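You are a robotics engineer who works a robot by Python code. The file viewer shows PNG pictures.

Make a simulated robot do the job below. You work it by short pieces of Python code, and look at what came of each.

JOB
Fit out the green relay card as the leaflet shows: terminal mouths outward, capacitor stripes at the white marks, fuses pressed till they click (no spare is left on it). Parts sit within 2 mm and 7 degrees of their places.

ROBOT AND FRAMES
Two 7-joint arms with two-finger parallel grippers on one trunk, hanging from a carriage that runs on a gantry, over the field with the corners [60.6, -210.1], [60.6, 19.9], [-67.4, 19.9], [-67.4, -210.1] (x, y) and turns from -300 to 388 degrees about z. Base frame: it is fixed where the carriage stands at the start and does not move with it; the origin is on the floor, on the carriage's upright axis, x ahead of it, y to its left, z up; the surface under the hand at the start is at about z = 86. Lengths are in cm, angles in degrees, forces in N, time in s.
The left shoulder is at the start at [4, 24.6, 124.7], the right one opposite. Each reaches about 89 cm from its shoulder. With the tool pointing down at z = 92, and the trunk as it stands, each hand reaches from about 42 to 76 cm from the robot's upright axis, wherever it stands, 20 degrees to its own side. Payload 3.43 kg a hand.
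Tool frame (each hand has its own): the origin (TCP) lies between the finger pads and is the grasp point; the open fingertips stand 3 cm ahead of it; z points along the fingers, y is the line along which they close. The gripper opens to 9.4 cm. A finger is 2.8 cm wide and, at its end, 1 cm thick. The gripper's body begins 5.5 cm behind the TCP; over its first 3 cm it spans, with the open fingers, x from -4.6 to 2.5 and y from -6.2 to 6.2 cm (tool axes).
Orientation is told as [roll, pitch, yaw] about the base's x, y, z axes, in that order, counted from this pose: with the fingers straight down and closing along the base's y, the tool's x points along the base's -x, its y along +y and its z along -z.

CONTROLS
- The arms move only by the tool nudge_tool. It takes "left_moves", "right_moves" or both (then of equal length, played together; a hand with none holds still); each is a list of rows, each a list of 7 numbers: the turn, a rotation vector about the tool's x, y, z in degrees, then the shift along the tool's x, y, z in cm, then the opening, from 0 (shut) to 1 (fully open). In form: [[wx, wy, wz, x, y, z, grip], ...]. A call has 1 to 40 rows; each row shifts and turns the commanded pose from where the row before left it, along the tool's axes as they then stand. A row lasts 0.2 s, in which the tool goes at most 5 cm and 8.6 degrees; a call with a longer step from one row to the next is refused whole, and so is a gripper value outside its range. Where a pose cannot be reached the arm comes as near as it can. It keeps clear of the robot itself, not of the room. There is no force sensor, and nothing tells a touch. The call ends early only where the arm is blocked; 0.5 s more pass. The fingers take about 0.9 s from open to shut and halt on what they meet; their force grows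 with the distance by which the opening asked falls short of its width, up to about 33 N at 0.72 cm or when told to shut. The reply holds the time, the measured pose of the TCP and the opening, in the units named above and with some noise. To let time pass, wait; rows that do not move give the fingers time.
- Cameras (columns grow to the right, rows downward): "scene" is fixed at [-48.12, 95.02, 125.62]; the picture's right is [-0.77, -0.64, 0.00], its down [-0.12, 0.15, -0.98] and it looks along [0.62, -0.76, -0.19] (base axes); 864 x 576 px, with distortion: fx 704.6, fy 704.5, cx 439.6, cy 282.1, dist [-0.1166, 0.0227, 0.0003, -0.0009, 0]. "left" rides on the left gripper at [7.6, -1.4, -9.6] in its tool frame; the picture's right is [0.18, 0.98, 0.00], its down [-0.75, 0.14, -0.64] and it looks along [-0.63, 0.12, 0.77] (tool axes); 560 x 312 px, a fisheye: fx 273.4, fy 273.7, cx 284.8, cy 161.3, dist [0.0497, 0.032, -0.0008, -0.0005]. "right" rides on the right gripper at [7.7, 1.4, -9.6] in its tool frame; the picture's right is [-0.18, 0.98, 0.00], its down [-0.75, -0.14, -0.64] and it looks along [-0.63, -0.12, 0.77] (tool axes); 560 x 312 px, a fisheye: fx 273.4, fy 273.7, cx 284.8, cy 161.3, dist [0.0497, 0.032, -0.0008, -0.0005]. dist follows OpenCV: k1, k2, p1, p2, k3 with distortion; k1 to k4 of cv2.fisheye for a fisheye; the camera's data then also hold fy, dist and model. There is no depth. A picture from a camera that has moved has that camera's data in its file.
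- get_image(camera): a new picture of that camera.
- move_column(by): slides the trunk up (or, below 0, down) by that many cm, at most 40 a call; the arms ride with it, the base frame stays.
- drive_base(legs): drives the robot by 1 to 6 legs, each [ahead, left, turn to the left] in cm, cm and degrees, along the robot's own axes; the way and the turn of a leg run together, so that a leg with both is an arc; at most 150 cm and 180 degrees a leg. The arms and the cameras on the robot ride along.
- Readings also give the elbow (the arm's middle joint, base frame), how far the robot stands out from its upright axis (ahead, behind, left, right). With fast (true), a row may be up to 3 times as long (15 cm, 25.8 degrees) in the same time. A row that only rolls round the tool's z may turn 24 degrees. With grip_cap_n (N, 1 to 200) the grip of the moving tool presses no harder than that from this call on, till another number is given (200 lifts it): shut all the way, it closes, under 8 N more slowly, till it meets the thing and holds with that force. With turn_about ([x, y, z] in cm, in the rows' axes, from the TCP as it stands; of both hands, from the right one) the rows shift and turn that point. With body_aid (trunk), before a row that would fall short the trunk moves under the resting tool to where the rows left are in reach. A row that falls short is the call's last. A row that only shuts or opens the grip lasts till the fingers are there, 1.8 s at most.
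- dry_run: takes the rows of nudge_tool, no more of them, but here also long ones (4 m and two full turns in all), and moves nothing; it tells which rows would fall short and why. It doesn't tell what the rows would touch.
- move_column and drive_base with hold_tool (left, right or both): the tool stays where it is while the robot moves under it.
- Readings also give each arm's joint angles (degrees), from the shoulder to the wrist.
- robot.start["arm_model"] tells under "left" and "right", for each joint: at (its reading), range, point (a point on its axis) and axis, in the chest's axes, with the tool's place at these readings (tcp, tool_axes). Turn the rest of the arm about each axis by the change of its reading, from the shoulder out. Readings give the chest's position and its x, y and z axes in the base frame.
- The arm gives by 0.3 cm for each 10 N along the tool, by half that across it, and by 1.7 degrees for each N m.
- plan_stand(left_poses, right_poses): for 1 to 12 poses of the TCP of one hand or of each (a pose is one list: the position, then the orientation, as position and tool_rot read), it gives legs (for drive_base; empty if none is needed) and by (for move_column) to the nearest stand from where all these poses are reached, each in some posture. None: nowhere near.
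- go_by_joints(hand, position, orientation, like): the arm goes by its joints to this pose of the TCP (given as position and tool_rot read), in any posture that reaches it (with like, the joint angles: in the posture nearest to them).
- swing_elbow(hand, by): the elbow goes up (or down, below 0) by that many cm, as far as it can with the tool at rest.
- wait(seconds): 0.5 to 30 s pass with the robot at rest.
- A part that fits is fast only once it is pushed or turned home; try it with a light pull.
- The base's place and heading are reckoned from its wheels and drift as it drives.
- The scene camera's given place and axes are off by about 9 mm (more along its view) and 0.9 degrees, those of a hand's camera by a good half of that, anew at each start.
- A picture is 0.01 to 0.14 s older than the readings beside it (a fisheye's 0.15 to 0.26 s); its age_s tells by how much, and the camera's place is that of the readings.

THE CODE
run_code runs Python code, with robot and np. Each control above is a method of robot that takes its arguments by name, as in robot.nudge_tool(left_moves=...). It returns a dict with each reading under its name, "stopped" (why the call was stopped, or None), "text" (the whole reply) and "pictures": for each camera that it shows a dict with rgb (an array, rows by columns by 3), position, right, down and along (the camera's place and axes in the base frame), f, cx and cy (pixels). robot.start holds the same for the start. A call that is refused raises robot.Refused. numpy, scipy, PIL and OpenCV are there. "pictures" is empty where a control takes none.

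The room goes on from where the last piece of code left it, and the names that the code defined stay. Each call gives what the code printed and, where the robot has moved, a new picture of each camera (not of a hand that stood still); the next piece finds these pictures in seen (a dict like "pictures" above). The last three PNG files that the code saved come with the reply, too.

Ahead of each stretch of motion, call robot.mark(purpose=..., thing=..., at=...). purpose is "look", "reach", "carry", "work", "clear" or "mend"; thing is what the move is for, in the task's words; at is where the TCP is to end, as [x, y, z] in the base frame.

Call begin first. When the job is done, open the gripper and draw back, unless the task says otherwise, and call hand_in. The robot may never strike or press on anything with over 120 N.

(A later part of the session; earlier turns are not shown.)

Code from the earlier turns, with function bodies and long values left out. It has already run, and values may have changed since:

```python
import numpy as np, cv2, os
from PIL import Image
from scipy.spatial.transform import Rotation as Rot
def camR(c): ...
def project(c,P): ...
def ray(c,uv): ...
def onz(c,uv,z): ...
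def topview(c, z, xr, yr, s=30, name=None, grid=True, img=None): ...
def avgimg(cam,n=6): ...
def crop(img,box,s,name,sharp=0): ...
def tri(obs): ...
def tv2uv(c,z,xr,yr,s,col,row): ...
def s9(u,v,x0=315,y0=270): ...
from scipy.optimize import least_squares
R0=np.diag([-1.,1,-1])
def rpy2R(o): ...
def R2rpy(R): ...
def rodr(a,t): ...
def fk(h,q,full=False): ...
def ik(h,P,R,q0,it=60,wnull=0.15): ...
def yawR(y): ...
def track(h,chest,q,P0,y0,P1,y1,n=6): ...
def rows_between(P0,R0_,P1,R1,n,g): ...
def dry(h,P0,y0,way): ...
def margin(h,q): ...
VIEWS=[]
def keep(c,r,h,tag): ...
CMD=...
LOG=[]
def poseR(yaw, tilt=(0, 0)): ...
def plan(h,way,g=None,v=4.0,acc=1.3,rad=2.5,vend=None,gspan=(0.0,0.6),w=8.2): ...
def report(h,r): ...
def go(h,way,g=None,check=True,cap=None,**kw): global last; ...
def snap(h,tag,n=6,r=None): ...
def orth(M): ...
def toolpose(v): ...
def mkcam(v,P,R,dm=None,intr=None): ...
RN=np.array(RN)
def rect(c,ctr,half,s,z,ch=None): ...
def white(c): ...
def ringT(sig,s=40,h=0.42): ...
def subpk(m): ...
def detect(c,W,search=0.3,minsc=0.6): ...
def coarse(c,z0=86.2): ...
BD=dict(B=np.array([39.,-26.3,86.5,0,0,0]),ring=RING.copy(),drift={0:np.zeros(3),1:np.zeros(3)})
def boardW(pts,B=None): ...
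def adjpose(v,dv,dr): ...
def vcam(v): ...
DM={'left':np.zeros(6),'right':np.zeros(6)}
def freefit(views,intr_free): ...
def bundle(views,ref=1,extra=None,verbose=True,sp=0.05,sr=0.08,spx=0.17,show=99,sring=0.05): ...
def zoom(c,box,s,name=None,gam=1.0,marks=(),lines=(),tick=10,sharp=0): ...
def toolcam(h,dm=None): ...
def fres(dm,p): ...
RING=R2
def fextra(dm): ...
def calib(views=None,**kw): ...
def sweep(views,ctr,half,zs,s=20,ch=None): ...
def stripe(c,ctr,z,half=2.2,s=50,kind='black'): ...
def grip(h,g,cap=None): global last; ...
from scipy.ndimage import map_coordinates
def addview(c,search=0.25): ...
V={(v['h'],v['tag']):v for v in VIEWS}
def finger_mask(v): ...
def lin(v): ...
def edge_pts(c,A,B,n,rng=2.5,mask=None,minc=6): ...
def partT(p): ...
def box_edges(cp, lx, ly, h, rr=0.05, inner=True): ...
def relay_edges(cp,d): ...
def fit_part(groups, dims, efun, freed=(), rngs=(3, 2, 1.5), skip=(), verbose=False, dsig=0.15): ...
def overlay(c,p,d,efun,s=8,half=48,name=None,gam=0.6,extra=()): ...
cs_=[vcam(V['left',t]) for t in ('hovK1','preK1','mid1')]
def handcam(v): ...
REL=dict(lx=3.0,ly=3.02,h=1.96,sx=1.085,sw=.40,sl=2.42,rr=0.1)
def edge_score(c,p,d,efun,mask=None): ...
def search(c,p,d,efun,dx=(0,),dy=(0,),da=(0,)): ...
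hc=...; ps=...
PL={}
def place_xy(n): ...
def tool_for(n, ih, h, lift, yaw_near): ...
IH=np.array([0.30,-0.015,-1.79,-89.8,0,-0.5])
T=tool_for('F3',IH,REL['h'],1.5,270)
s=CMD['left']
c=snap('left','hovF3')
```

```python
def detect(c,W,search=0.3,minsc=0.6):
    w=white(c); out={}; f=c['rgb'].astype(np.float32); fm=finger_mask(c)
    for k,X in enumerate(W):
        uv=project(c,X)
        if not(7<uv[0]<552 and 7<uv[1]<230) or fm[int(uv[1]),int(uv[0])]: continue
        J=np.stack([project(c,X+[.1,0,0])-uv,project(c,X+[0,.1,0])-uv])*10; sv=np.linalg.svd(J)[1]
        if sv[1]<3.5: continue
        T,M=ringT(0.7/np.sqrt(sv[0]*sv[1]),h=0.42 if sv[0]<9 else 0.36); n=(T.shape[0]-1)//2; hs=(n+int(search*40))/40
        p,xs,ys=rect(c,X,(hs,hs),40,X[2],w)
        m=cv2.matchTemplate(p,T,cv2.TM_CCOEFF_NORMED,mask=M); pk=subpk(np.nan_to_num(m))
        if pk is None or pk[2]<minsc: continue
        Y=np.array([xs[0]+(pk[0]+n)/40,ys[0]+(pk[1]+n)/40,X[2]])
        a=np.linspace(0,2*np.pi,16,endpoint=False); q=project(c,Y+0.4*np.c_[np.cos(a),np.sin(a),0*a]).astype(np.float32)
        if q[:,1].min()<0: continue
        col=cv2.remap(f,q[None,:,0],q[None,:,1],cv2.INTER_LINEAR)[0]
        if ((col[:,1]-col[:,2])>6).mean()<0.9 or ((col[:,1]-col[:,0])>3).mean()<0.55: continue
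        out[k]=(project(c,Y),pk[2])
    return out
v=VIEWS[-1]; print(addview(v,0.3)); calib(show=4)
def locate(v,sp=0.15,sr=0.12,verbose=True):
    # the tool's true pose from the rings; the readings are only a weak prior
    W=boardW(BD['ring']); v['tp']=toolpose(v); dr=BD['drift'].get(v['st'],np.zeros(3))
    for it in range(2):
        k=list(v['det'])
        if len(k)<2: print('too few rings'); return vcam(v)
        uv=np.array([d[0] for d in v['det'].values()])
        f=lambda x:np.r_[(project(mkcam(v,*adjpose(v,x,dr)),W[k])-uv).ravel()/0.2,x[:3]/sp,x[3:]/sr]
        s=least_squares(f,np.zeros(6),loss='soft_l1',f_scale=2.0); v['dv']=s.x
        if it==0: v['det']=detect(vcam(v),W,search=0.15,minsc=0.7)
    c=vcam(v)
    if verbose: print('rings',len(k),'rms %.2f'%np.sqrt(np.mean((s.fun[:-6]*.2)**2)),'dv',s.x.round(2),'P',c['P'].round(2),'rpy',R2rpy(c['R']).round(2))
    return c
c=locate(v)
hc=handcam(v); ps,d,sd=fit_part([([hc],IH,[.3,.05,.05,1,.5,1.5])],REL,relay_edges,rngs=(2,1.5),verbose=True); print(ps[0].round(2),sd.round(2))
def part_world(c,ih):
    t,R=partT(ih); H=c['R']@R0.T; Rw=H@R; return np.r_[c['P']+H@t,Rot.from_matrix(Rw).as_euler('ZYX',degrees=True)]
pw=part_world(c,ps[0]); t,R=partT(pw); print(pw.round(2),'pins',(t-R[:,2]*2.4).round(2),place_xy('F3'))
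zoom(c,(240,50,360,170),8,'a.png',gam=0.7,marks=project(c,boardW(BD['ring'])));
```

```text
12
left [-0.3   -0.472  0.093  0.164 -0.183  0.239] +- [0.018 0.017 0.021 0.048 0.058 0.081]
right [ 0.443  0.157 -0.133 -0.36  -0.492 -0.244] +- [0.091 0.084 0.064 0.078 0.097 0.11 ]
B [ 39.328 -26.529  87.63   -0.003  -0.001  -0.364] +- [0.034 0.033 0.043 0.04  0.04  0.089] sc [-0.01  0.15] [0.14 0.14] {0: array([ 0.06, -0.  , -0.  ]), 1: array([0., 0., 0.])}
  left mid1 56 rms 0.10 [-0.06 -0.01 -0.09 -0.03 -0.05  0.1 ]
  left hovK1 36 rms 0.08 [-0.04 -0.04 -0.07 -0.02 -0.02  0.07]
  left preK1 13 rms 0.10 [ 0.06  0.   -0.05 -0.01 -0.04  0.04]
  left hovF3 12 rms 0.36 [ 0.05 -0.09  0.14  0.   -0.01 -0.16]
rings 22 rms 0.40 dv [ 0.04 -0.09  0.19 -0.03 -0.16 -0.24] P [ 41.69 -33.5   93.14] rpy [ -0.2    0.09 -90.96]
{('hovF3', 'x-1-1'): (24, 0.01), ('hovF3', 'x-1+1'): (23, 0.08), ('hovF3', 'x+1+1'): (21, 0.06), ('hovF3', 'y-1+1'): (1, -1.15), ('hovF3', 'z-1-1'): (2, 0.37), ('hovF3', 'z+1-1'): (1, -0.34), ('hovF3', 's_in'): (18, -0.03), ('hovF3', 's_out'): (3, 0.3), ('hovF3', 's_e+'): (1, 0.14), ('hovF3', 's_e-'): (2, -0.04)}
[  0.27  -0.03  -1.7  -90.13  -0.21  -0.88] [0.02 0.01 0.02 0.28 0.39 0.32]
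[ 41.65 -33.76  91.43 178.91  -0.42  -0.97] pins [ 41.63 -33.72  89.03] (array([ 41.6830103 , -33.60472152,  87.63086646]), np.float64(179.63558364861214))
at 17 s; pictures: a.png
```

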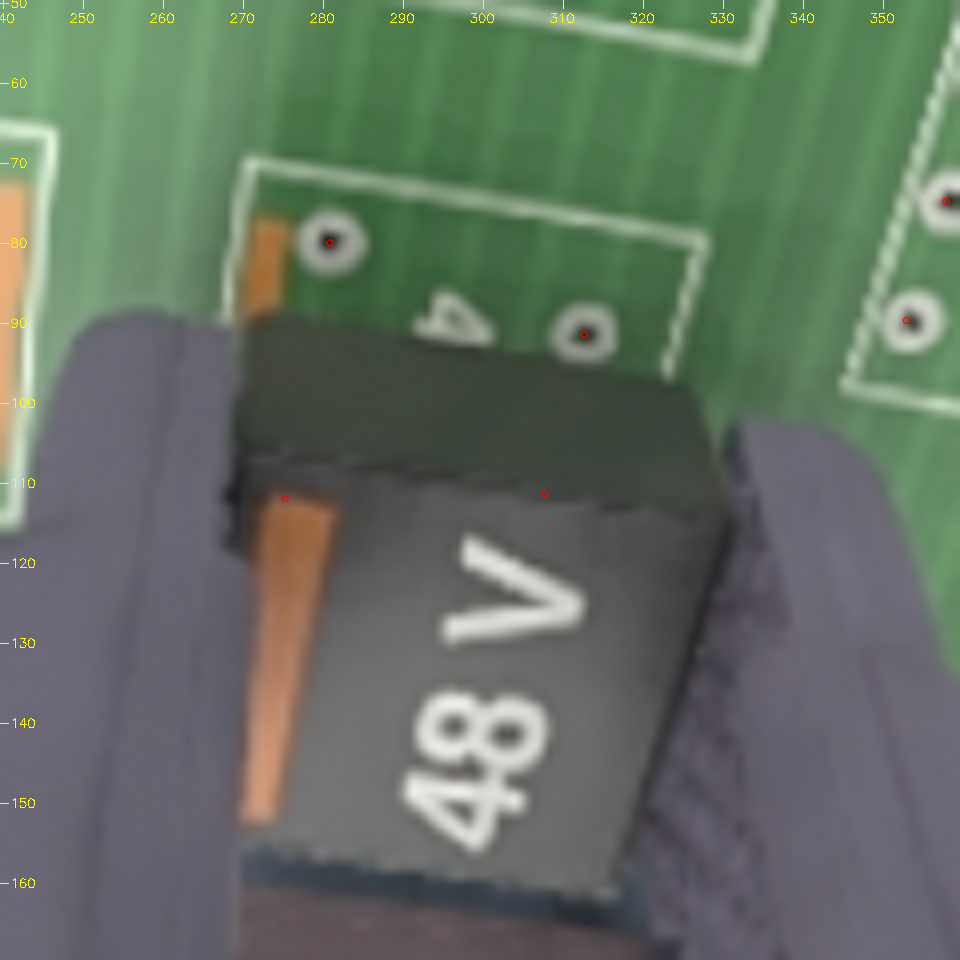

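```python
def showres(v,c):
    W=boardW(BD['ring'])
    for k,d in v['det'].items():
        X=onz(c,d[0],W[k,2])[0]; print(RN[k],RING[k].round(2),'px',(d[0]-project(c,W[k])).round(2),'cm',(X-W[k])[:2].round(3),'%.2f'%d[1])
c=locate(v,sp=1,sr=2); showres(v,c)
print(v['tp'][0],R2rpy(v['tp'][1]),v['cmd'])
```

```text
rings 22 rms 0.39 dv [ 0.02 -0.07  0.21 -0.24 -0.35 -0.19] P [ 41.67 -33.47  93.15] rpy [ -0.    -0.11 -90.92]
F2 [ 1.4  -3.45] px [0.03 0.11] cm [ 0.002 -0.006] 0.93
F2 [ 3.4  -1.65] px [0.02 0.04] cm [ 0.002 -0.002] 0.96
F2 [ 3.4  -3.05] px [0.07 0.04] cm [ 0.004 -0.002] 0.96
N2 [-1.4  -3.45] px [-0.14  0.05] cm [-0.007 -0.004] 0.94
N2 [-3.4  -3.05] px [0.02 0.06] cm [ 0.001 -0.003] 0.95
F3 [ 1.4  -5.95] px [ 0.08 -0.05] cm [0.004 0.004] 0.94
F3 [ 3.4  -6.35] px [ 0.11 -0.01] cm [0.006 0.002] 0.95
N3 [-1.4  -5.95] px [-0.17 -0.1 ] cm [-0.01   0.005] 0.93
N3 [-3.4  -6.35] px [-0.11  0.01] cm [-0.007 -0.001] 0.96
N3 [-3.4  -7.75] px [-0.02  0.07] cm [-0.001 -0.005] 0.96
TFR [ 5.78 -5.75] px [0.84 0.31] cm [ 0.058 -0.01 ] 0.88
TFR [ 5.78 -4.75] px [0.76 0.2 ] cm [ 0.049 -0.002] 0.86
TFR [ 5.78 -3.75] px [0.81 0.17] cm [0.05  0.001] 0.88
TFR [ 6.64 -5.75] px [-0.67 -0.21] cm [-0.046  0.005] 0.88
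TFR [ 6.64 -4.75] px [-0.63 -0.25] cm [-0.044  0.007] 0.88
TFR [ 6.64 -3.75] px [-0.6  -0.38] cm [-0.043  0.014] 0.87
TNR [-6.63 -5.75] px [ 0.62 -0.05] cm [0.042 0.006] 0.89
TNR [-6.63 -4.75] px [ 0.74 -0.  ] cm [0.048 0.003] 0.90
TNR [-6.63 -3.75] px [ 0.68 -0.03] cm [0.043 0.004] 0.88
TNR [-5.77 -5.75] px [-0.43  0.01] cm [-0.028 -0.003] 0.88
TNR [-5.77 -4.75] px [-0.61 -0.02] cm [-0.039 -0.002] 0.86
TNR [-5.77 -3.75] px [-1.07 -0.06] cm [-0.065  0.   ] 0.86
[ 41.6565933  -33.40808665  92.94769751] [ -0.35882849   0.12018348 -90.72510709] {'P': array([ 41.78066533, -33.39091888,  93.04650859]), 'yaw': np.float64(269.4245621869025), 'tilt': array([0., 0.]), 'g': 0.0}
at 17 s; pictures: none, as the robot has not moved
```

```python
for n,cx,cy in (('TFL',6.2,4.65),('TFR',6.2,-4.75),('TNL',-6.2,4.65),('TNR',-6.2,-4.75)):
    RING[RN==n]=np.array([cx,cy])+np.array([(dx,dy) for dx in (-.385,.385) for dy in (-1,0,1)])
for n,cx in (('C0',5.2),('C1',1.6),('C2',-2.0)): RING[RN==n]=np.array([cx,11.4])+np.array([(0,.585),(.4,-.293),(-.4,-.293)])
RING[RN=='T1']=np.array([4.6,16.65])+np.array([(dx,dy) for dx in (-1,1) for dy in (-1.5,1.5)])
BD['ring']=RING.copy(); BD['sc']=np.zeros(2)
def bundle2(views,sp=0.12,sr=0.12,show=99,ref=1):
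    views=[v for v in views if len(v.get('det',{}))>=4 and v['h']=='left']
    for v in views: v['tp']=toolpose(v)
    sts=sorted(set(v['st'] for v in views)-{ref}); o=12+3*len(sts)
    x=np.r_[DM['left'],BD['B'],np.concatenate([BD['drift'].get(s,np.zeros(3)) for s in sts]),np.concatenate([v.get('dv',np.zeros(6)) for v in views])]
    obs=[(np.array(list(v['det'])),np.array([d[0] for d in v['det'].values()])) for v in views]
    def un(x):
        dr={s:x[12+3*i:15+3*i] for i,s in enumerate(sts)}; dr[ref]=np.zeros(3); return x[:6],x[6:12],dr,x[o:].reshape(-1,6)
    def vres(i,x):
        dm,B,dr,dv=un(x); v=views[i]; e=(project(mkcam(v,*adjpose(v,dv[i],dr[v['st']]),dm),boardW(RING[obs[i][0]],B))-obs[i][1]).ravel()
        return e/(0.35 if v['tp'][0][2]>100 else 0.15)
    def res(x):
        dm,B,dr,dv=un(x)
        return np.concatenate([vres(i,x) for i in range(len(views))]+[fextra({'left':dm}),dm/.5,B[3:5]/.03,x[12:o]/.7,(dv/np.array([sp]*3+[sr]*3)).ravel()])
    s=least_squares(res,x,loss='soft_l1',f_scale=2.5); x=s.x; C=np.sqrt(np.diag(np.linalg.inv(s.jac.T@s.jac)))
    dm,B,dr,dv=un(x); DM['left']=dm; BD['B']=B; BD['drift'].update(dr)
    print('dm',dm.round(3),C[:6].round(3),'B',B.round(3),C[6:12].round(3),{k:d.round(2) for k,d in dr.items()})
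    for i,v in enumerate(views):
        v['dv']=dv[i]
        if i>=len(views)-show: print(' ',v['tag'],len(obs[i][0]),'rms %.2f'%np.sqrt(np.mean(vres(i,x)**2)),dv[i].round(2),'at',v['tp'][0].round(1))
bundle2(VIEWS)
c=locate(v)
hc=handcam(v); ps,d,sd=fit_part([([hc],IH,[.3,.05,.05,1,.5,1.5])],REL,relay_edges,rngs=(2,1.5)); print(ps[0].round(2),sd.round(2))
pw=part_world(c,ps[0]); t,R=partT(pw); print(pw.round(2),'pins',(t-R[:,2]*2.4).round(2),place_xy('F3'))
```

```text
dm [-0.296 -0.482  0.094  0.116 -0.192  0.264] [0.021 0.022 0.023 0.064 0.075 0.097] B [ 39.353 -26.545  87.666   0.003   0.005  -0.404] [0.06  0.063 0.057 0.028 0.028 0.114] {0: array([ 0.09, -0.04, -0.01]), 1: array([0., 0., 0.])}
  start 66 rms 0.54 [-0.   -0.04  0.03 -0.01  0.02 -0.01] at [ 31.5  -5.4 116.7]
  up 65 rms 0.49 [ 0.    0.04  0.13 -0.03 -0.02  0.01] at [ 31.5  -5.5 121.7]
  stand1 39 rms 0.59 [ 0.01  0.14 -0.07  0.07 -0.02 -0.02] at [ 43.4 -35.6 121.8]
  mid1 56 rms 0.37 [-0.04 -0.02 -0.11 -0.04 -0.04  0.1 ] at [ 51.  -35.7 106.9]
  hovK1 36 rms 0.93 [-0.04 -0.03 -0.09 -0.06  0.01  0.09] at [ 62.1 -36.1  95. ]
  preK1 13 rms 0.63 [ 0.01  0.03 -0.06  0.01 -0.07  0.06] at [ 62.3 -36.6  90.2]
  hovF3 22 rms 0.52 [ 0.06 -0.11  0.21 -0.01 -0.05 -0.29] at [ 41.7 -33.4  92.9]
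rings 22 rms 0.08 dv [ 0.06 -0.11  0.21 -0.01 -0.05 -0.29] P [ 41.72 -33.52  93.16] rpy [ -0.31   0.11 -91.01]
[  0.27  -0.04  -1.71 -90.23  -0.25  -0.81] [0.02 0.01 0.02 0.29 0.39 0.32]
[ 41.67 -33.78  91.45 178.75  -0.57  -0.92] pins [ 41.65 -33.74  89.05] (array([ 41.70336703, -33.61156309,  87.66583666]), np.float64(179.59593977134818))
at 17 s; pictures: none, as the robot has not moved
```

```python
def top_tex(c,p,xr,yr,s=25,z=0.0):
    X,Y=np.meshgrid(np.arange(xr[0],xr[1]+1e-6,1/s),np.arange(yr[0],yr[1]+1e-6,1/s),indexing='ij'); t,R=partT(p)
    P=np.stack([X,Y,np.full_like(X,z)],-1)@R.T+t; uv=project(c,P)
    if 'gray' not in c: c['gray']=cv2.GaussianBlur(c['rgb'].astype(np.float64).mean(2),(0,0),0.6)
    return map_coordinates(c['gray'],[uv[...,1],uv[...,0]],order=3)
def hp(a,sg=8): return a-cv2.GaussianBlur(a,(0,0),sg)
def tex_fit(c,p0,T,xr,yr,sig):
    T=hp(T); T=T/T.std(); p0=np.array(p0,float); sig=np.array(sig,float)
    def f(x):
        a=hp(top_tex(c,p0+x*sig,xr,yr)); a=a/a.std(); return np.r_[(a-T).ravel()/0.25,x]
    s=least_squares(f,np.zeros(6),diff_step=None,x_scale=1.0,method='lm'); return p0+s.x*sig,1-np.mean((s.fun[:-6]*.25)**2)/2
V={(v['h'],v['tag']):v for v in VIEWS}
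T0=top_tex(handcam(V['left','preK1']),[0.21,0,-1.85,-89.68,0,0],(-1.0,0.6),(-1.3,1.3))
for t in ('gripK1','hovF3'):
    for sig in ([.3,.3,.3,2,.01,.01],[.3,.3,.3,2,.01,2]):
        print(t,*[np.round(k,3) for k in tex_fit(handcam(V['left',t]),[0.3,-0.01,-1.8,-89.8,0,0],T0,(-1.0,0.6),(-1.3,1.3),sig)])
cH=vcam(V['left','hovK1']); cP=vcam(V['left','preK1']); pwk=part_world(cP,[0.21,0,-1.85,-89.68,0,0]); print(pwk.round(2))
print(*[np.round(k,3) for k in tex_fit(cH,pwk,T0,(-1.0,0.6),(-1.3,1.3),[.3,.3,.3,2,.01,.01])])
```

```text
gripK1 [  0.278  -0.022  -1.758 -89.806   0.      0.003] 0.988
gripK1 [  0.338  -0.005  -1.848 -89.887   0.      0.785] 0.989
hovF3 [  0.279  -0.019  -1.762 -89.833   0.001   0.003] 0.99
hovF3 [  0.352   0.002  -1.872 -89.936   0.001   0.967] 0.99
[ 62.38 -36.38  88.3   -8.98  -0.17   0.18]
[ 62.421 -36.438  88.389  -9.081  -0.169   0.178] 0.98
at 17 s; pictures: none, as the robot has not moved
```

```python
def inhand(v,p0,d,efun,sig=(.3,.03,.015,.4,.3,.7),**kw):
    ps,_,sd=fit_part([([handcam(v)],p0,sig)],d,efun,rngs=(2,1.5),**kw); return ps[0]
def offset(v,ih,n,h,c=None,pin=0.35):
    c=vcam(v) if c is None else c; pw=part_world(c,ih); t,R=partT(pw); X,a=place_xy(n); b=t-R[:,2]*(h+pin)
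    da=(a-pw[3]+180)%360-180; gap=(t-R[:,2]*h)[2]-X[2]; tilt=np.degrees(np.cross(R[:,2],[0,0,1]))[:2]
    print('%s: in hand'%n,np.round(ih,2),'| to go xy',(X-b)[:2].round(3),'yaw %.2f'%da,'gap %.2f'%gap,'tilt fix',tilt.round(2))
    return (X-b)[:2],da,gap,tilt
ih=inhand(v,[0.3,-0.015,-1.79,-89.9,0,0],REL,relay_edges)
dxy,da,gap,tilt=offset(v,ih,'F3',REL['h'])
def shifted(h,dxy,da,dz,ih,tilt=(0,0),depth=4.1):
    # new command so that the part's foot moves by dxy and turns by da
    s=CMD[h]; o=Rot.from_euler('z',s['yaw'],degrees=True).apply([ih[0],ih[1],-depth]); rv=np.radians([tilt[0],tilt[1],da]); m=np.cross(rv,o)
    return (s['P'][0]+dxy[0]-m[0],s['P'][1]+dxy[1]-m[1],s['P'][2]+dz,s['yaw']+da,s['tilt'][0]+tilt[0],s['tilt'][1]+tilt[1])
go('left',[shifted('left',dxy,da,-(gap-0.8),ih)],v=1.0,acc=0.5)
v=snap('left','lowF3'); addview(v,0.3); c=locate(v); ih=inhand(v,ih,REL,relay_edges); dxy,da,gap,tilt=offset(v,ih,'F3',REL['h'])
zoom(c,(240,50,360,170),8,'a.png',gam=0.7,marks=project(c,boardW(BD['ring'])));
```

```text
F3: in hand [  0.31  -0.03  -1.77 -90.09  -0.07  -0.59] | to go xy [0.043 0.178] yaw 0.70 gap 1.76 tilt fix [-0.71 -0.37]
3 rows t=17.7 pos [41.79, -33.41, 91.96] err [-0.03 -0.2  -0.13] rot err [ 0.1   0.2  -0.42] w 3.05 q [92.8, 0.0, -113.0, 111.9, -67.5, -5.5, 109.9] chest [11.81, -30.0, 129.41]  
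["left joints allow a turn about the tool's z of: [300.0, -60.0]"]
rings 21 rms 0.10 dv [0.07 0.08 0.03 0.01 0.1  0.06] P [ 41.82 -33.27  92.03] rpy [ -0.36   0.1  -90.21]
F3: in hand [  0.31  -0.03  -1.76 -90.34  -0.14  -0.72] | to go xy [-0.048 -0.065] yaw 0.15 gap 0.64 tilt fix [-0.82 -0.5 ]
at 18 s; pictures: scene, left, a.png
```

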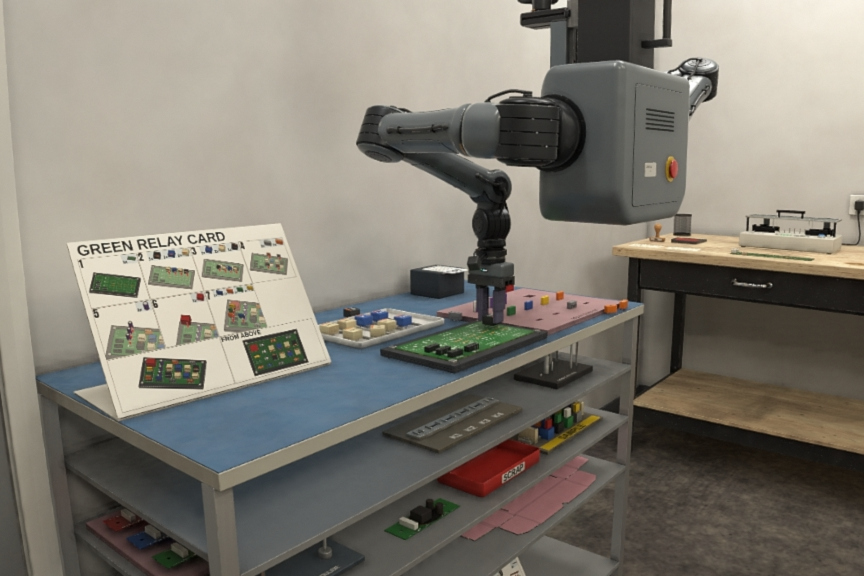

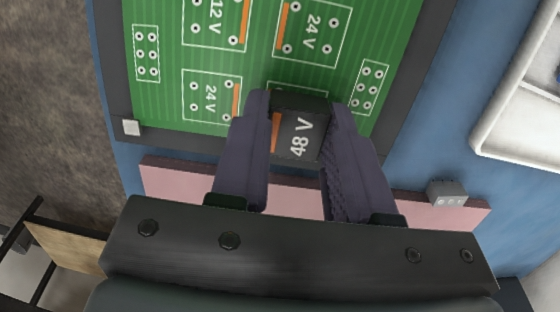

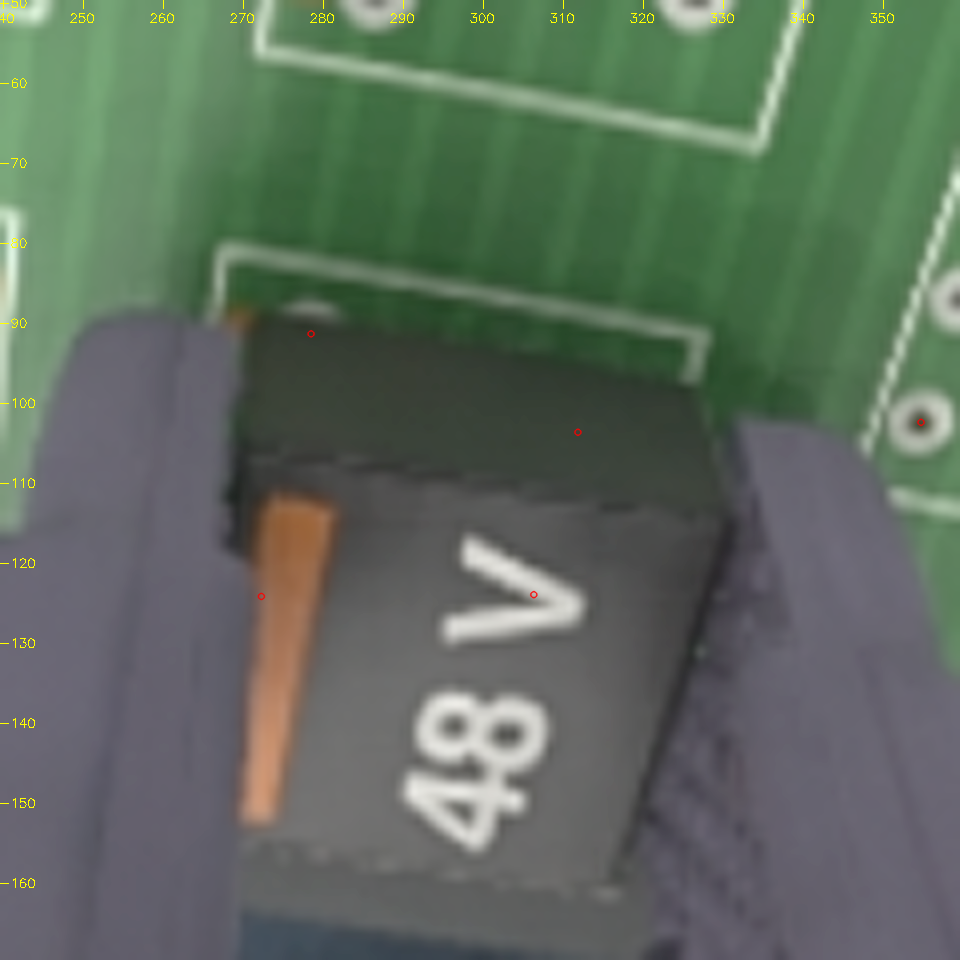

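```python
import time
for i in range(3):
    r_=robot.get_image(camera='left'); print(r_['text'],r_['taken'],r_['pictures']['left']['age_s'],r_['pictures']['left']['position'])
    time.sleep(0.3)
v2=snap('left','lowF3b'); addview(v2,0.3); c=locate(v2); print([k['age_s'] for k in VIEWS])
print(np.abs(v2['rgb'].astype(float)-v['rgb']).mean())
```

```text
taken  0.237 [ 40.38 -25.66 101.66]
taken  0.237 [ 40.38 -25.66 101.66]
taken  0.237 [ 40.38 -25.66 101.66]
rings 21 rms 0.10 dv [0.07 0.08 0.03 0.01 0.1  0.06] P [ 41.82 -33.27  92.03] rpy [ -0.36   0.1  -90.21]
[0.24, 0.184, 0.257, 0.168, 0.25, 0.162, 0.233, 0.245, 0.241, 0.255, 0.24, 0.237, 0.237]
1.4705834096459096
at 18 s; pictures: none, as the robot has not moved
```

```python
def go(h,way,g=None,check=True,cap=None,still=1,**kw):
    global last
    rows,end,g=plan(h,way,g,**kw)
    rows+=[[0,0,0,0,0,0,float(g)]]*still
    assert len(rows)<=40,len(rows)
    if check:
        d=robot.dry_run(**{h+'_moves':rows})
        if 'every row is in reach' not in d['text']: raise RuntimeError(d['text'])
    ex={} if cap is None else dict(grip_cap_n=cap)
    r=robot.nudge_tool(**{h+'_moves':rows},**ex)
    CMD[h]=dict(P=end[:3].copy(),yaw=end[3],tilt=end[4:].copy(),g=g); last=r
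    LOG.append((h,dict(CMD[h]),{k:v for k,v in r.items() if k!='pictures'})); print(len(rows),'rows',end=' '); report(h,r); return r
def report(h,r):
    s=CMD[h]; e=np.array(r[h+'_position'])-s['P']
    eo=np.degrees(Rot.from_matrix(rpy2R(r[h+'_tool_rot'])@poseR(s['yaw'],s['tilt']).T).as_rotvec())
    print('t=%.1f'%r['time'],'pos',r[h+'_position'],'err',e.round(2),'rot',eo.round(1),'w',r[h+'_width'],'q',np.round(r[h+'_joint angles']).astype(int).tolist(),'chest z',r['chest position'][2],('STOP '+str(r['stopped'])) if r['stopped'] else '')
    extra=[l for l in r['text'].split('\n') if not any(l.startswith(k) for k in ('time','left_','right_','trunk travel','robot x','stands out','chest','left joints allow','right joints allow'))]
    if extra: print(extra)
a=shifted('left',dxy*0.8,0.0,-0.03,ih); b=list(a); b[2]=CMD['left']['P'][2]-gap-0.12
robot.mark(purpose='work',thing='black 48 V relay',at=[float(x) for x in b[:3]])
go('left',[a,b],v=0.25,acc=0.3,rad=0.02)
v=snap('left','inF3'); addview(v,0.3); c=locate(v); ih=inhand(v,ih,REL,relay_edges); dxy,da,gap,tilt=offset(v,ih,'F3',REL['h'])
zoom(c,(240,50,360,170),8,'a.png',gam=0.7);
```

```text
5 rows t=18.8 pos [41.83, -33.35, 92.02] err [ 0.05 -0.08  0.7 ] rot [-0.2  0.2 -0.2] w 3.05 q [93, 0, -113, 112, -68, -6, 110] chest z 129.43 
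rings 21 rms 0.11 dv [ 0.03 -0.03 -0.08  0.01  0.05  0.1 ] P [ 41.82 -33.31  91.93] rpy [ -0.23  -0.06 -89.94]
F3: in hand [  0.31  -0.04  -1.76 -90.44  -0.22  -0.68] | to go xy [-0.051 -0.013] yaw -0.02 gap 0.55 tilt fix [-0.62 -0.44]
at 19 s; pictures: scene, a.png
```

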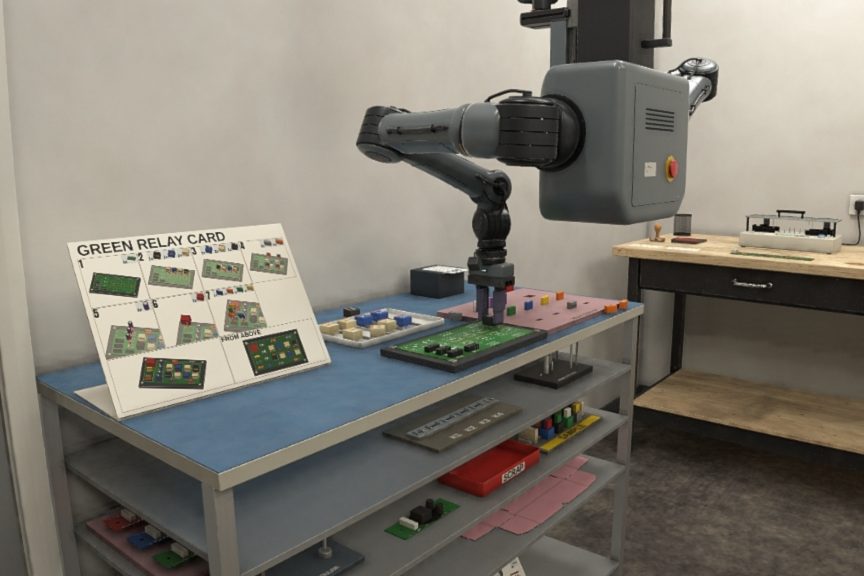

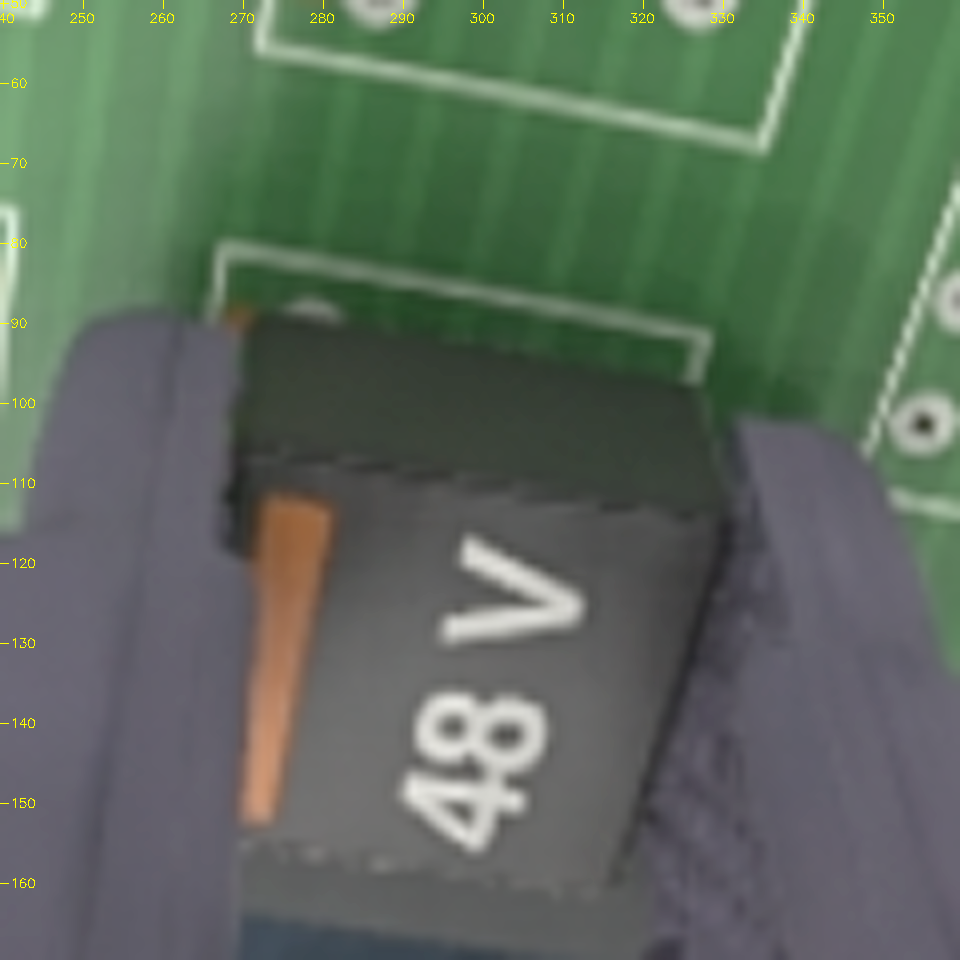

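```python
s=CMD['left']
robot.mark(purpose='mend',thing='black 48 V relay',at=[float(s['P'][0]),float(s['P'][1]),91.3])
go('left',[(s['P'][0]-0.01,s['P'][1],92.2,s['yaw'])],v=0.6,acc=0.6,still=2)
v=snap('left','up2F3',10); addview(v,0.3); c=locate(v); ih=inhand(v,ih,REL,relay_edges); dxy,da,gap,tilt=offset(v,ih,'F3',REL['h'])
zoom(c,(250,65,350,170),10,'a.png',gam=0.6);
```

```text
5 rows t=19.9 pos [41.65, -33.41, 92.26] err [-0.12 -0.14  0.06] rot [ 0.1  0.  -0. ] w 3.05 q [93, 0, -113, 112, -68, -6, 110] chest z 129.4 
rings 20 rms 0.10 dv [ 0.03 -0.03 -0.19 -0.02  0.09  0.  ] P [ 41.72 -33.38  92.06] rpy [ -0.18   0.15 -89.94]
F3: in hand [  0.31  -0.04  -1.76 -90.58  -0.2   -1.05] | to go xy [0.043 0.022] yaw 0.11 gap 0.68 tilt fix [-1.2  -0.36]
at 20 s; pictures: scene, a.png
```

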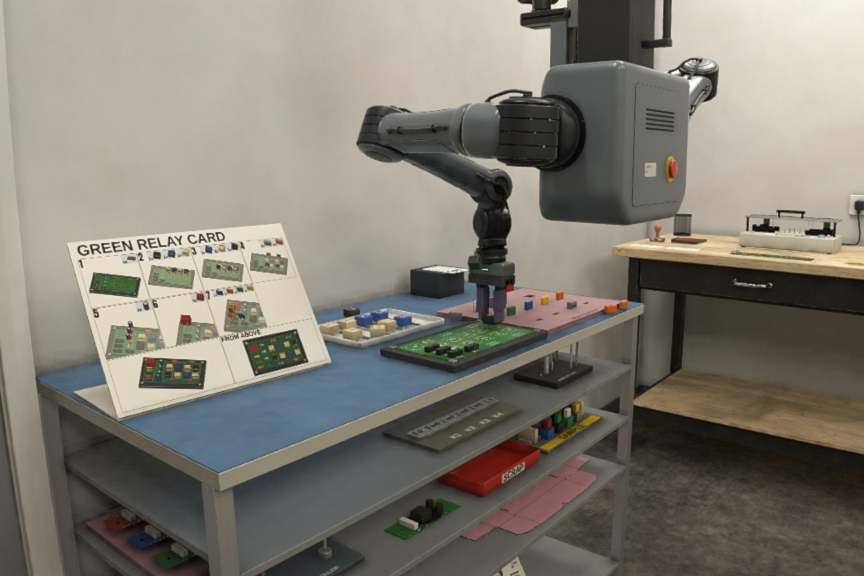

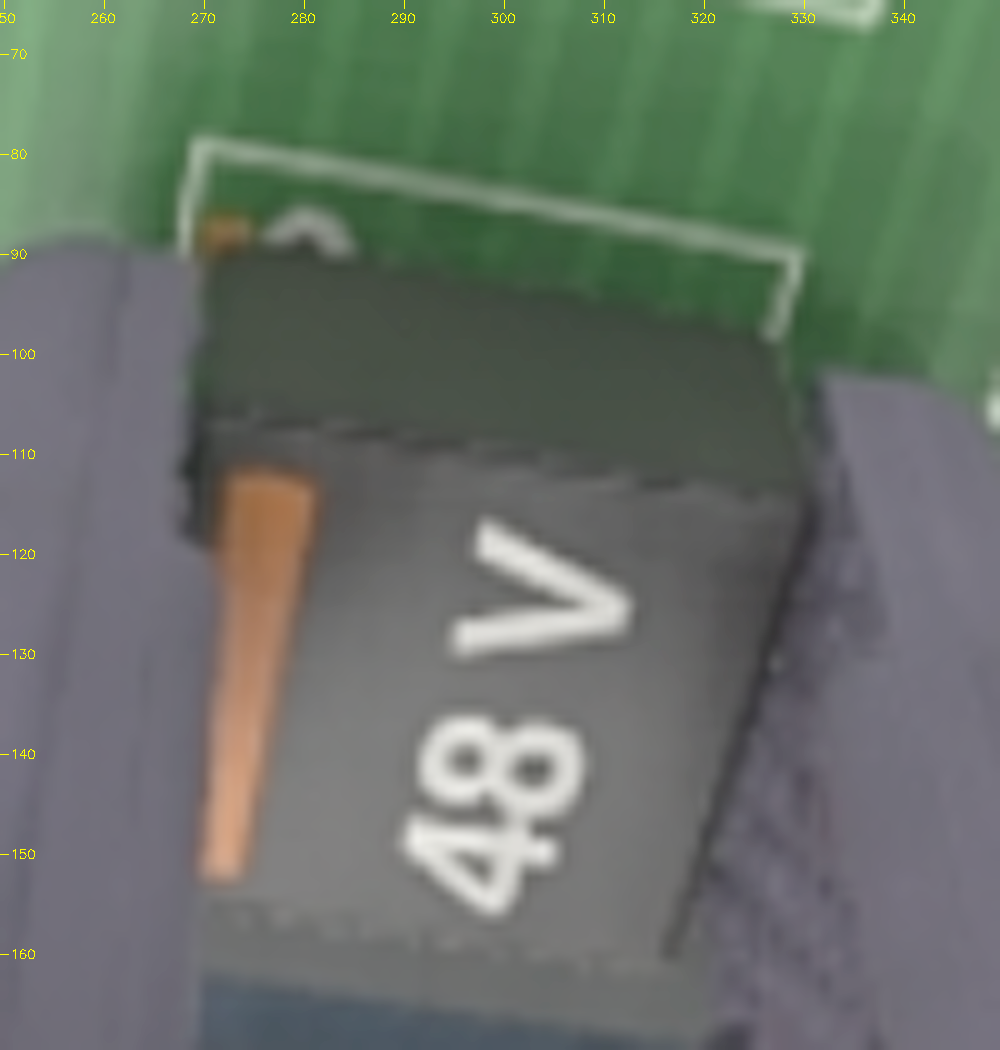

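```python
s=CMD['left']
go('left',[(s['P'][0]+0.01,s['P'][1],91.72,s['yaw'])],v=0.25,acc=0.4,still=2)
IH0=np.array([0.31,-0.02,-1.77,-90.0,0,-0.3])
v=snap('left','in2F3',8); addview(v,0.3); c=locate(v); ih=inhand(v,IH0,REL,relay_edges); dxy,da,gap,tilt=offset(v,ih,'F3',REL['h'])
```

```text
5 rows t=21.0 pos [41.84, -33.34, 91.83] err [ 0.06 -0.07  0.11] rot [ 0.  0. -0.] w 3.05 q [92, 0, -113, 112, -68, -6, 110] chest z 129.41 
rings 20 rms 0.11 dv [ 0.03 -0.03 -0.08 -0.    0.14 -0.02] P [ 41.73 -33.33  91.73] rpy [ -0.18   0.08 -89.94]
F3: in hand [  0.32  -0.04  -1.77 -90.29   0.03  -0.62] | to go xy [0.026 0.012] yaw -0.18 gap 0.34 tilt fix [-0.7  -0.15]
at 21 s; pictures: scene, left
```

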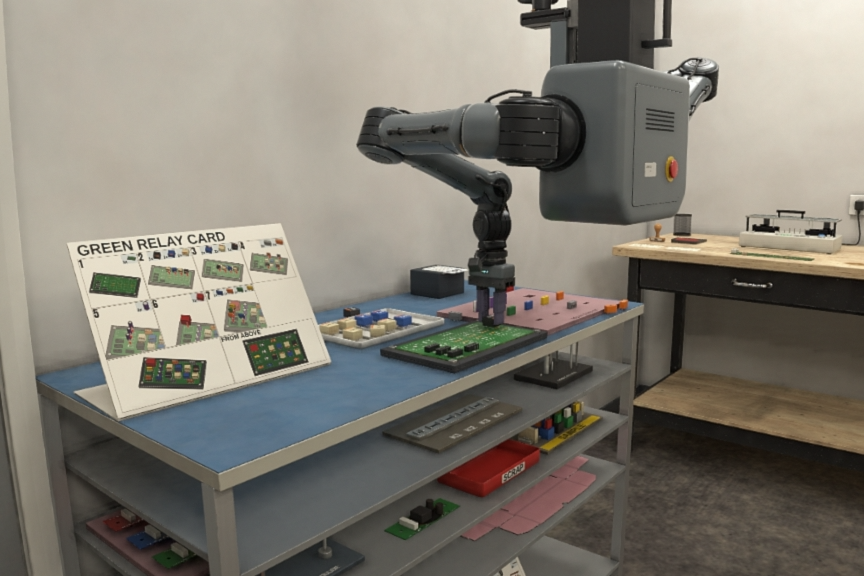

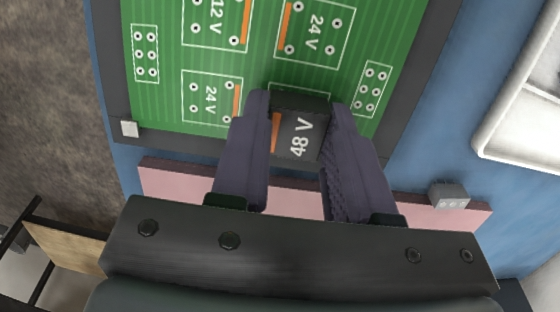

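```python
s=CMD['left']
robot.mark(purpose='work',thing='black 48 V relay',at=[float(s['P'][0]),float(s['P'][1]),91.35])
go('left',[(s['P'][0],s['P'][1],91.1,s['yaw'])],v=0.35,acc=0.5,still=2)
v=snap('left','homeF3',8); addview(v,0.3); c=locate(v); ih=inhand(v,IH0,REL,relay_edges); dxy,da,gap,tilt=offset(v,ih,'F3',REL['h'])
zoom(c,(250,65,350,170),10,'a.png',gam=0.6);
```

```text
5 rows t=22.1 pos [41.72, -33.25, 91.54] err [-0.06  0.02  0.44] rot [-0.   0.2 -0.1] w 3.05 q [92, 0, -113, 112, -67, -6, 110] chest z 129.42 
rings 20 rms 0.11 dv [ 0.08 -0.08 -0.08 -0.01  0.08  0.06] P [ 41.72 -33.33  91.42] rpy [ -0.26   0.01 -90.  ]
F3: in hand [  0.25  -0.04  -1.75 -90.12  -0.03  -3.18] | to go xy [ 0.041 -0.16 ] yaw -0.28 gap 0.05 tilt fix [-3.19 -0.28]
at 22 s; pictures: scene, a.png
```

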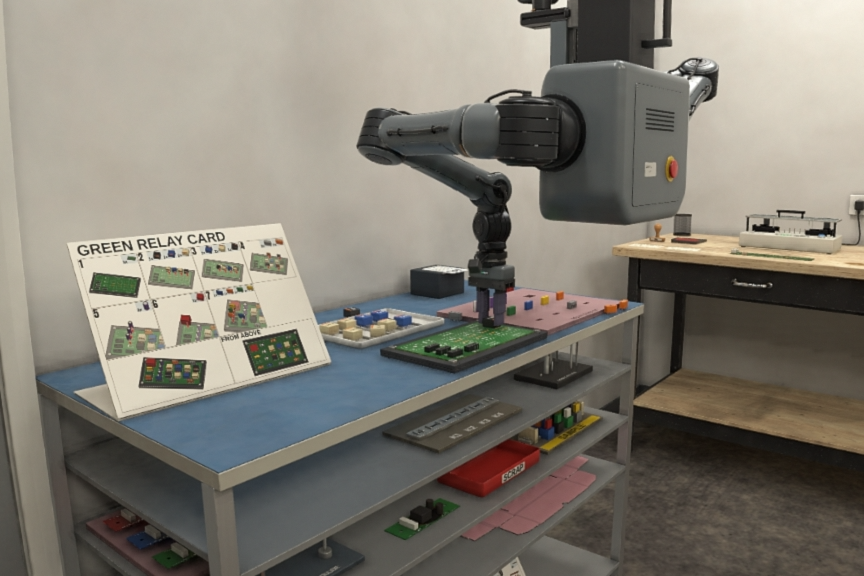

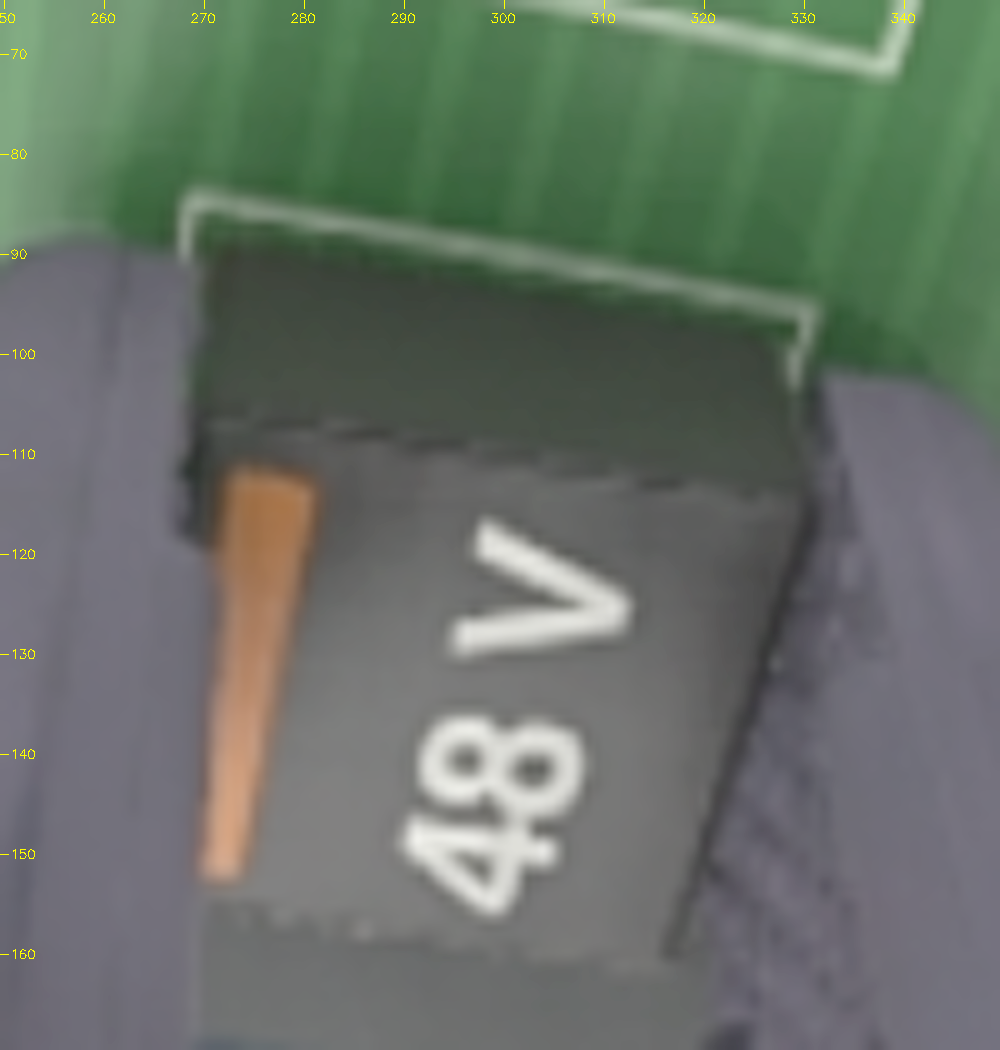

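```python
s=CMD['left']
go('left',[(s['P'][0],s['P'][1],90.72,s['yaw'])],v=0.35,acc=0.5,still=1)
v=snap('left','pressF3',6); addview(v,0.3); c=locate(v)
go('left',[(s['P'][0],s['P'][1],91.68,s['yaw'])],v=0.5,acc=0.6,still=2)
v=snap('left','pullF3',6); addview(v,0.3); c=locate(v)
print(*[np.round(k,3) for k in tex_fit(handcam(v),[0.3,-0.01,-1.8,-89.8,0,0],T0,(-1.0,0.6),(-1.3,1.3),[.3,.3,.3,2,.01,.01])])
```

```text
3 rows t=22.8 pos [41.73, -33.25, 91.54] err [-0.05  0.02  0.82] rot [ 0.1  0.2 -0.1] w 3.05 q [92, 0, -113, 112, -67, -6, 110] chest z 129.43 
rings 20 rms 0.11 dv [ 0.08 -0.08 -0.08 -0.02  0.07  0.05] P [ 41.72 -33.33  91.42] rpy [ -0.27   0.06 -90.02]
5 rows t=23.9 pos [41.75, -33.26, 91.75] err [-0.03  0.01  0.07] rot [ 0.1  0.1 -0. ] w 3.05 q [92, 0, -113, 112, -68, -6, 110] chest z 129.4 
rings 20 rms 0.10 dv [ 0.02 -0.09 -0.12 -0.02  0.07  0.  ] P [ 41.71 -33.33  91.62] rpy [ -0.19   0.11 -89.95]
[  0.266  -0.027  -1.722 -89.875   0.002   0.003] 0.992
at 24 s; pictures: scene
```

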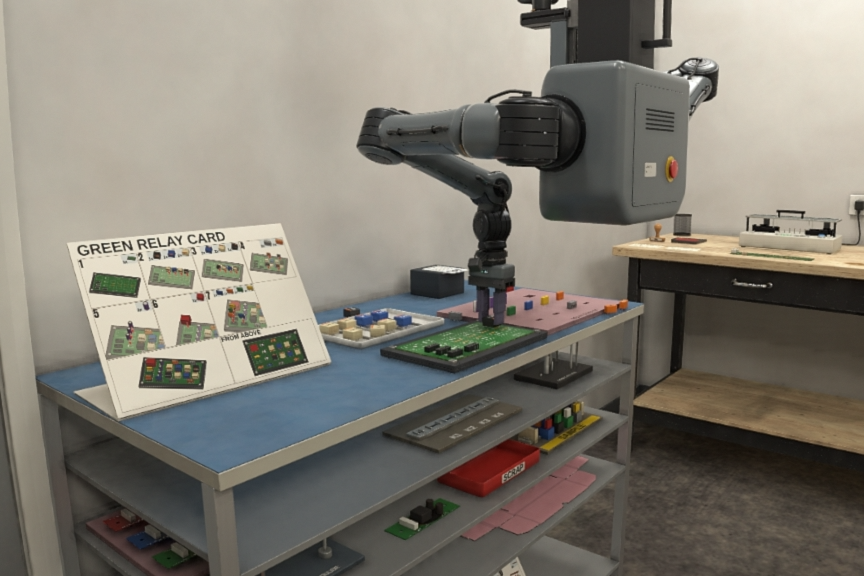

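```python
V={(v['h'],v['tag']):v for v in VIEWS}
for t in ('hovK1','mid1','hovF3','lowF3b'): V['left',t]['stale']=True
TR={'Y1':(61.5,-19.9,0),'B1':(61.5,-25.4,0),'B2':(69.0,-25.4,0),'B3':(69.0,-19.9,0),'Y2':(69.0,-14.4,0),'Y3':(69.0,-8.9,0),'Y4':(61.5,-8.9,0),'Y5':(59.0,-14.3,42),'K2':(77.3,-25.2,88)}
cams={t:vcam(V['left',t]) for t in ('start','up','stand1','mid1','hovK1')}
POS={}
ims=[]
for n,(x,y,a) in TR.items():
    use=[]
    for t,c in cams.items():
        u=project(c,[x,y,88.7])
        if 5<u[0]<555 and 5<u[1]<300 and not finger_mask(c)[int(u[1]),int(u[0])]: use.append(c)
    z0=88.35 if n=='K2' else 88.72
    p=search(use[-1],[x,y,z0,a,0,0],REL,relay_edges,dx=np.arange(-.6,.61,.15),dy=np.arange(-.6,.61,.15),da=(-6,-3,0,3,6) if a else (0,))
    ps,_,sd=fit_part([(use,p,[.3,.3,.1,3,.05,.05])],REL,relay_edges,rngs=(2,1.5)); POS[n]=ps[0]; print(n,[c['tag'] for c in use],ps[0].round(2),sd.round(2))
    ims.append(overlay(use[-1],ps[0],REL,relay_edges,s=6,half=25,gam=1))
Image.fromarray(np.vstack([np.hstack(ims[:5]),np.hstack(ims[5:]+[ims[0]*0])])).save('a.png')
```

```text
Y1 ['stand1', 'mid1'] [ 61.37 -20.16  88.65   2.12   0.    -0.  ] [0.03 0.04 0.06 0.73 0.05 0.05]
B1 ['stand1', 'mid1', 'hovK1'] [ 61.37 -25.64  88.76   0.17  -0.01  -0.  ] [0.01 0.02 0.02 0.42 0.05 0.05]
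B2 ['stand1', 'mid1'] [ 68.41 -25.31  88.61  -1.53  -0.    -0.  ] [0.06 0.04 0.07 0.95 0.05 0.05]
B3 ['up', 'stand1', 'mid1'] [ 68.85 -20.24  88.74  -0.12  -0.     0.  ] [0.03 0.02 0.04 0.71 0.05 0.05]
Y2 ['up', 'stand1'] [ 68.76 -14.87  88.78  -1.04  -0.    -0.  ] [0.06 0.03 0.06 1.19 0.05 0.05]
Y3 ['up'] [68.67 -9.5  88.69 -2.13  0.    0.  ] [0.1  0.03 0.09 1.24 0.05 0.05]
Y4 ['start', 'up'] [61.18 -9.47 88.76 -2.27 -0.   -0.  ] [0.09 0.02 0.09 0.86 0.05 0.05]
Y5 ['start', 'up', 'mid1'] [ 58.9  -14.57  88.72  42.34  -0.    -0.01] [0.02 0.02 0.03 0.67 0.05 0.05]
K2 ['stand1', 'hovK1'] [ 77.87 -25.25  88.38  80.68   0.     0.  ] [0.03 0.03 0.03 0.52 0.05 0.05]
at 24 s; pictures: a.png
```

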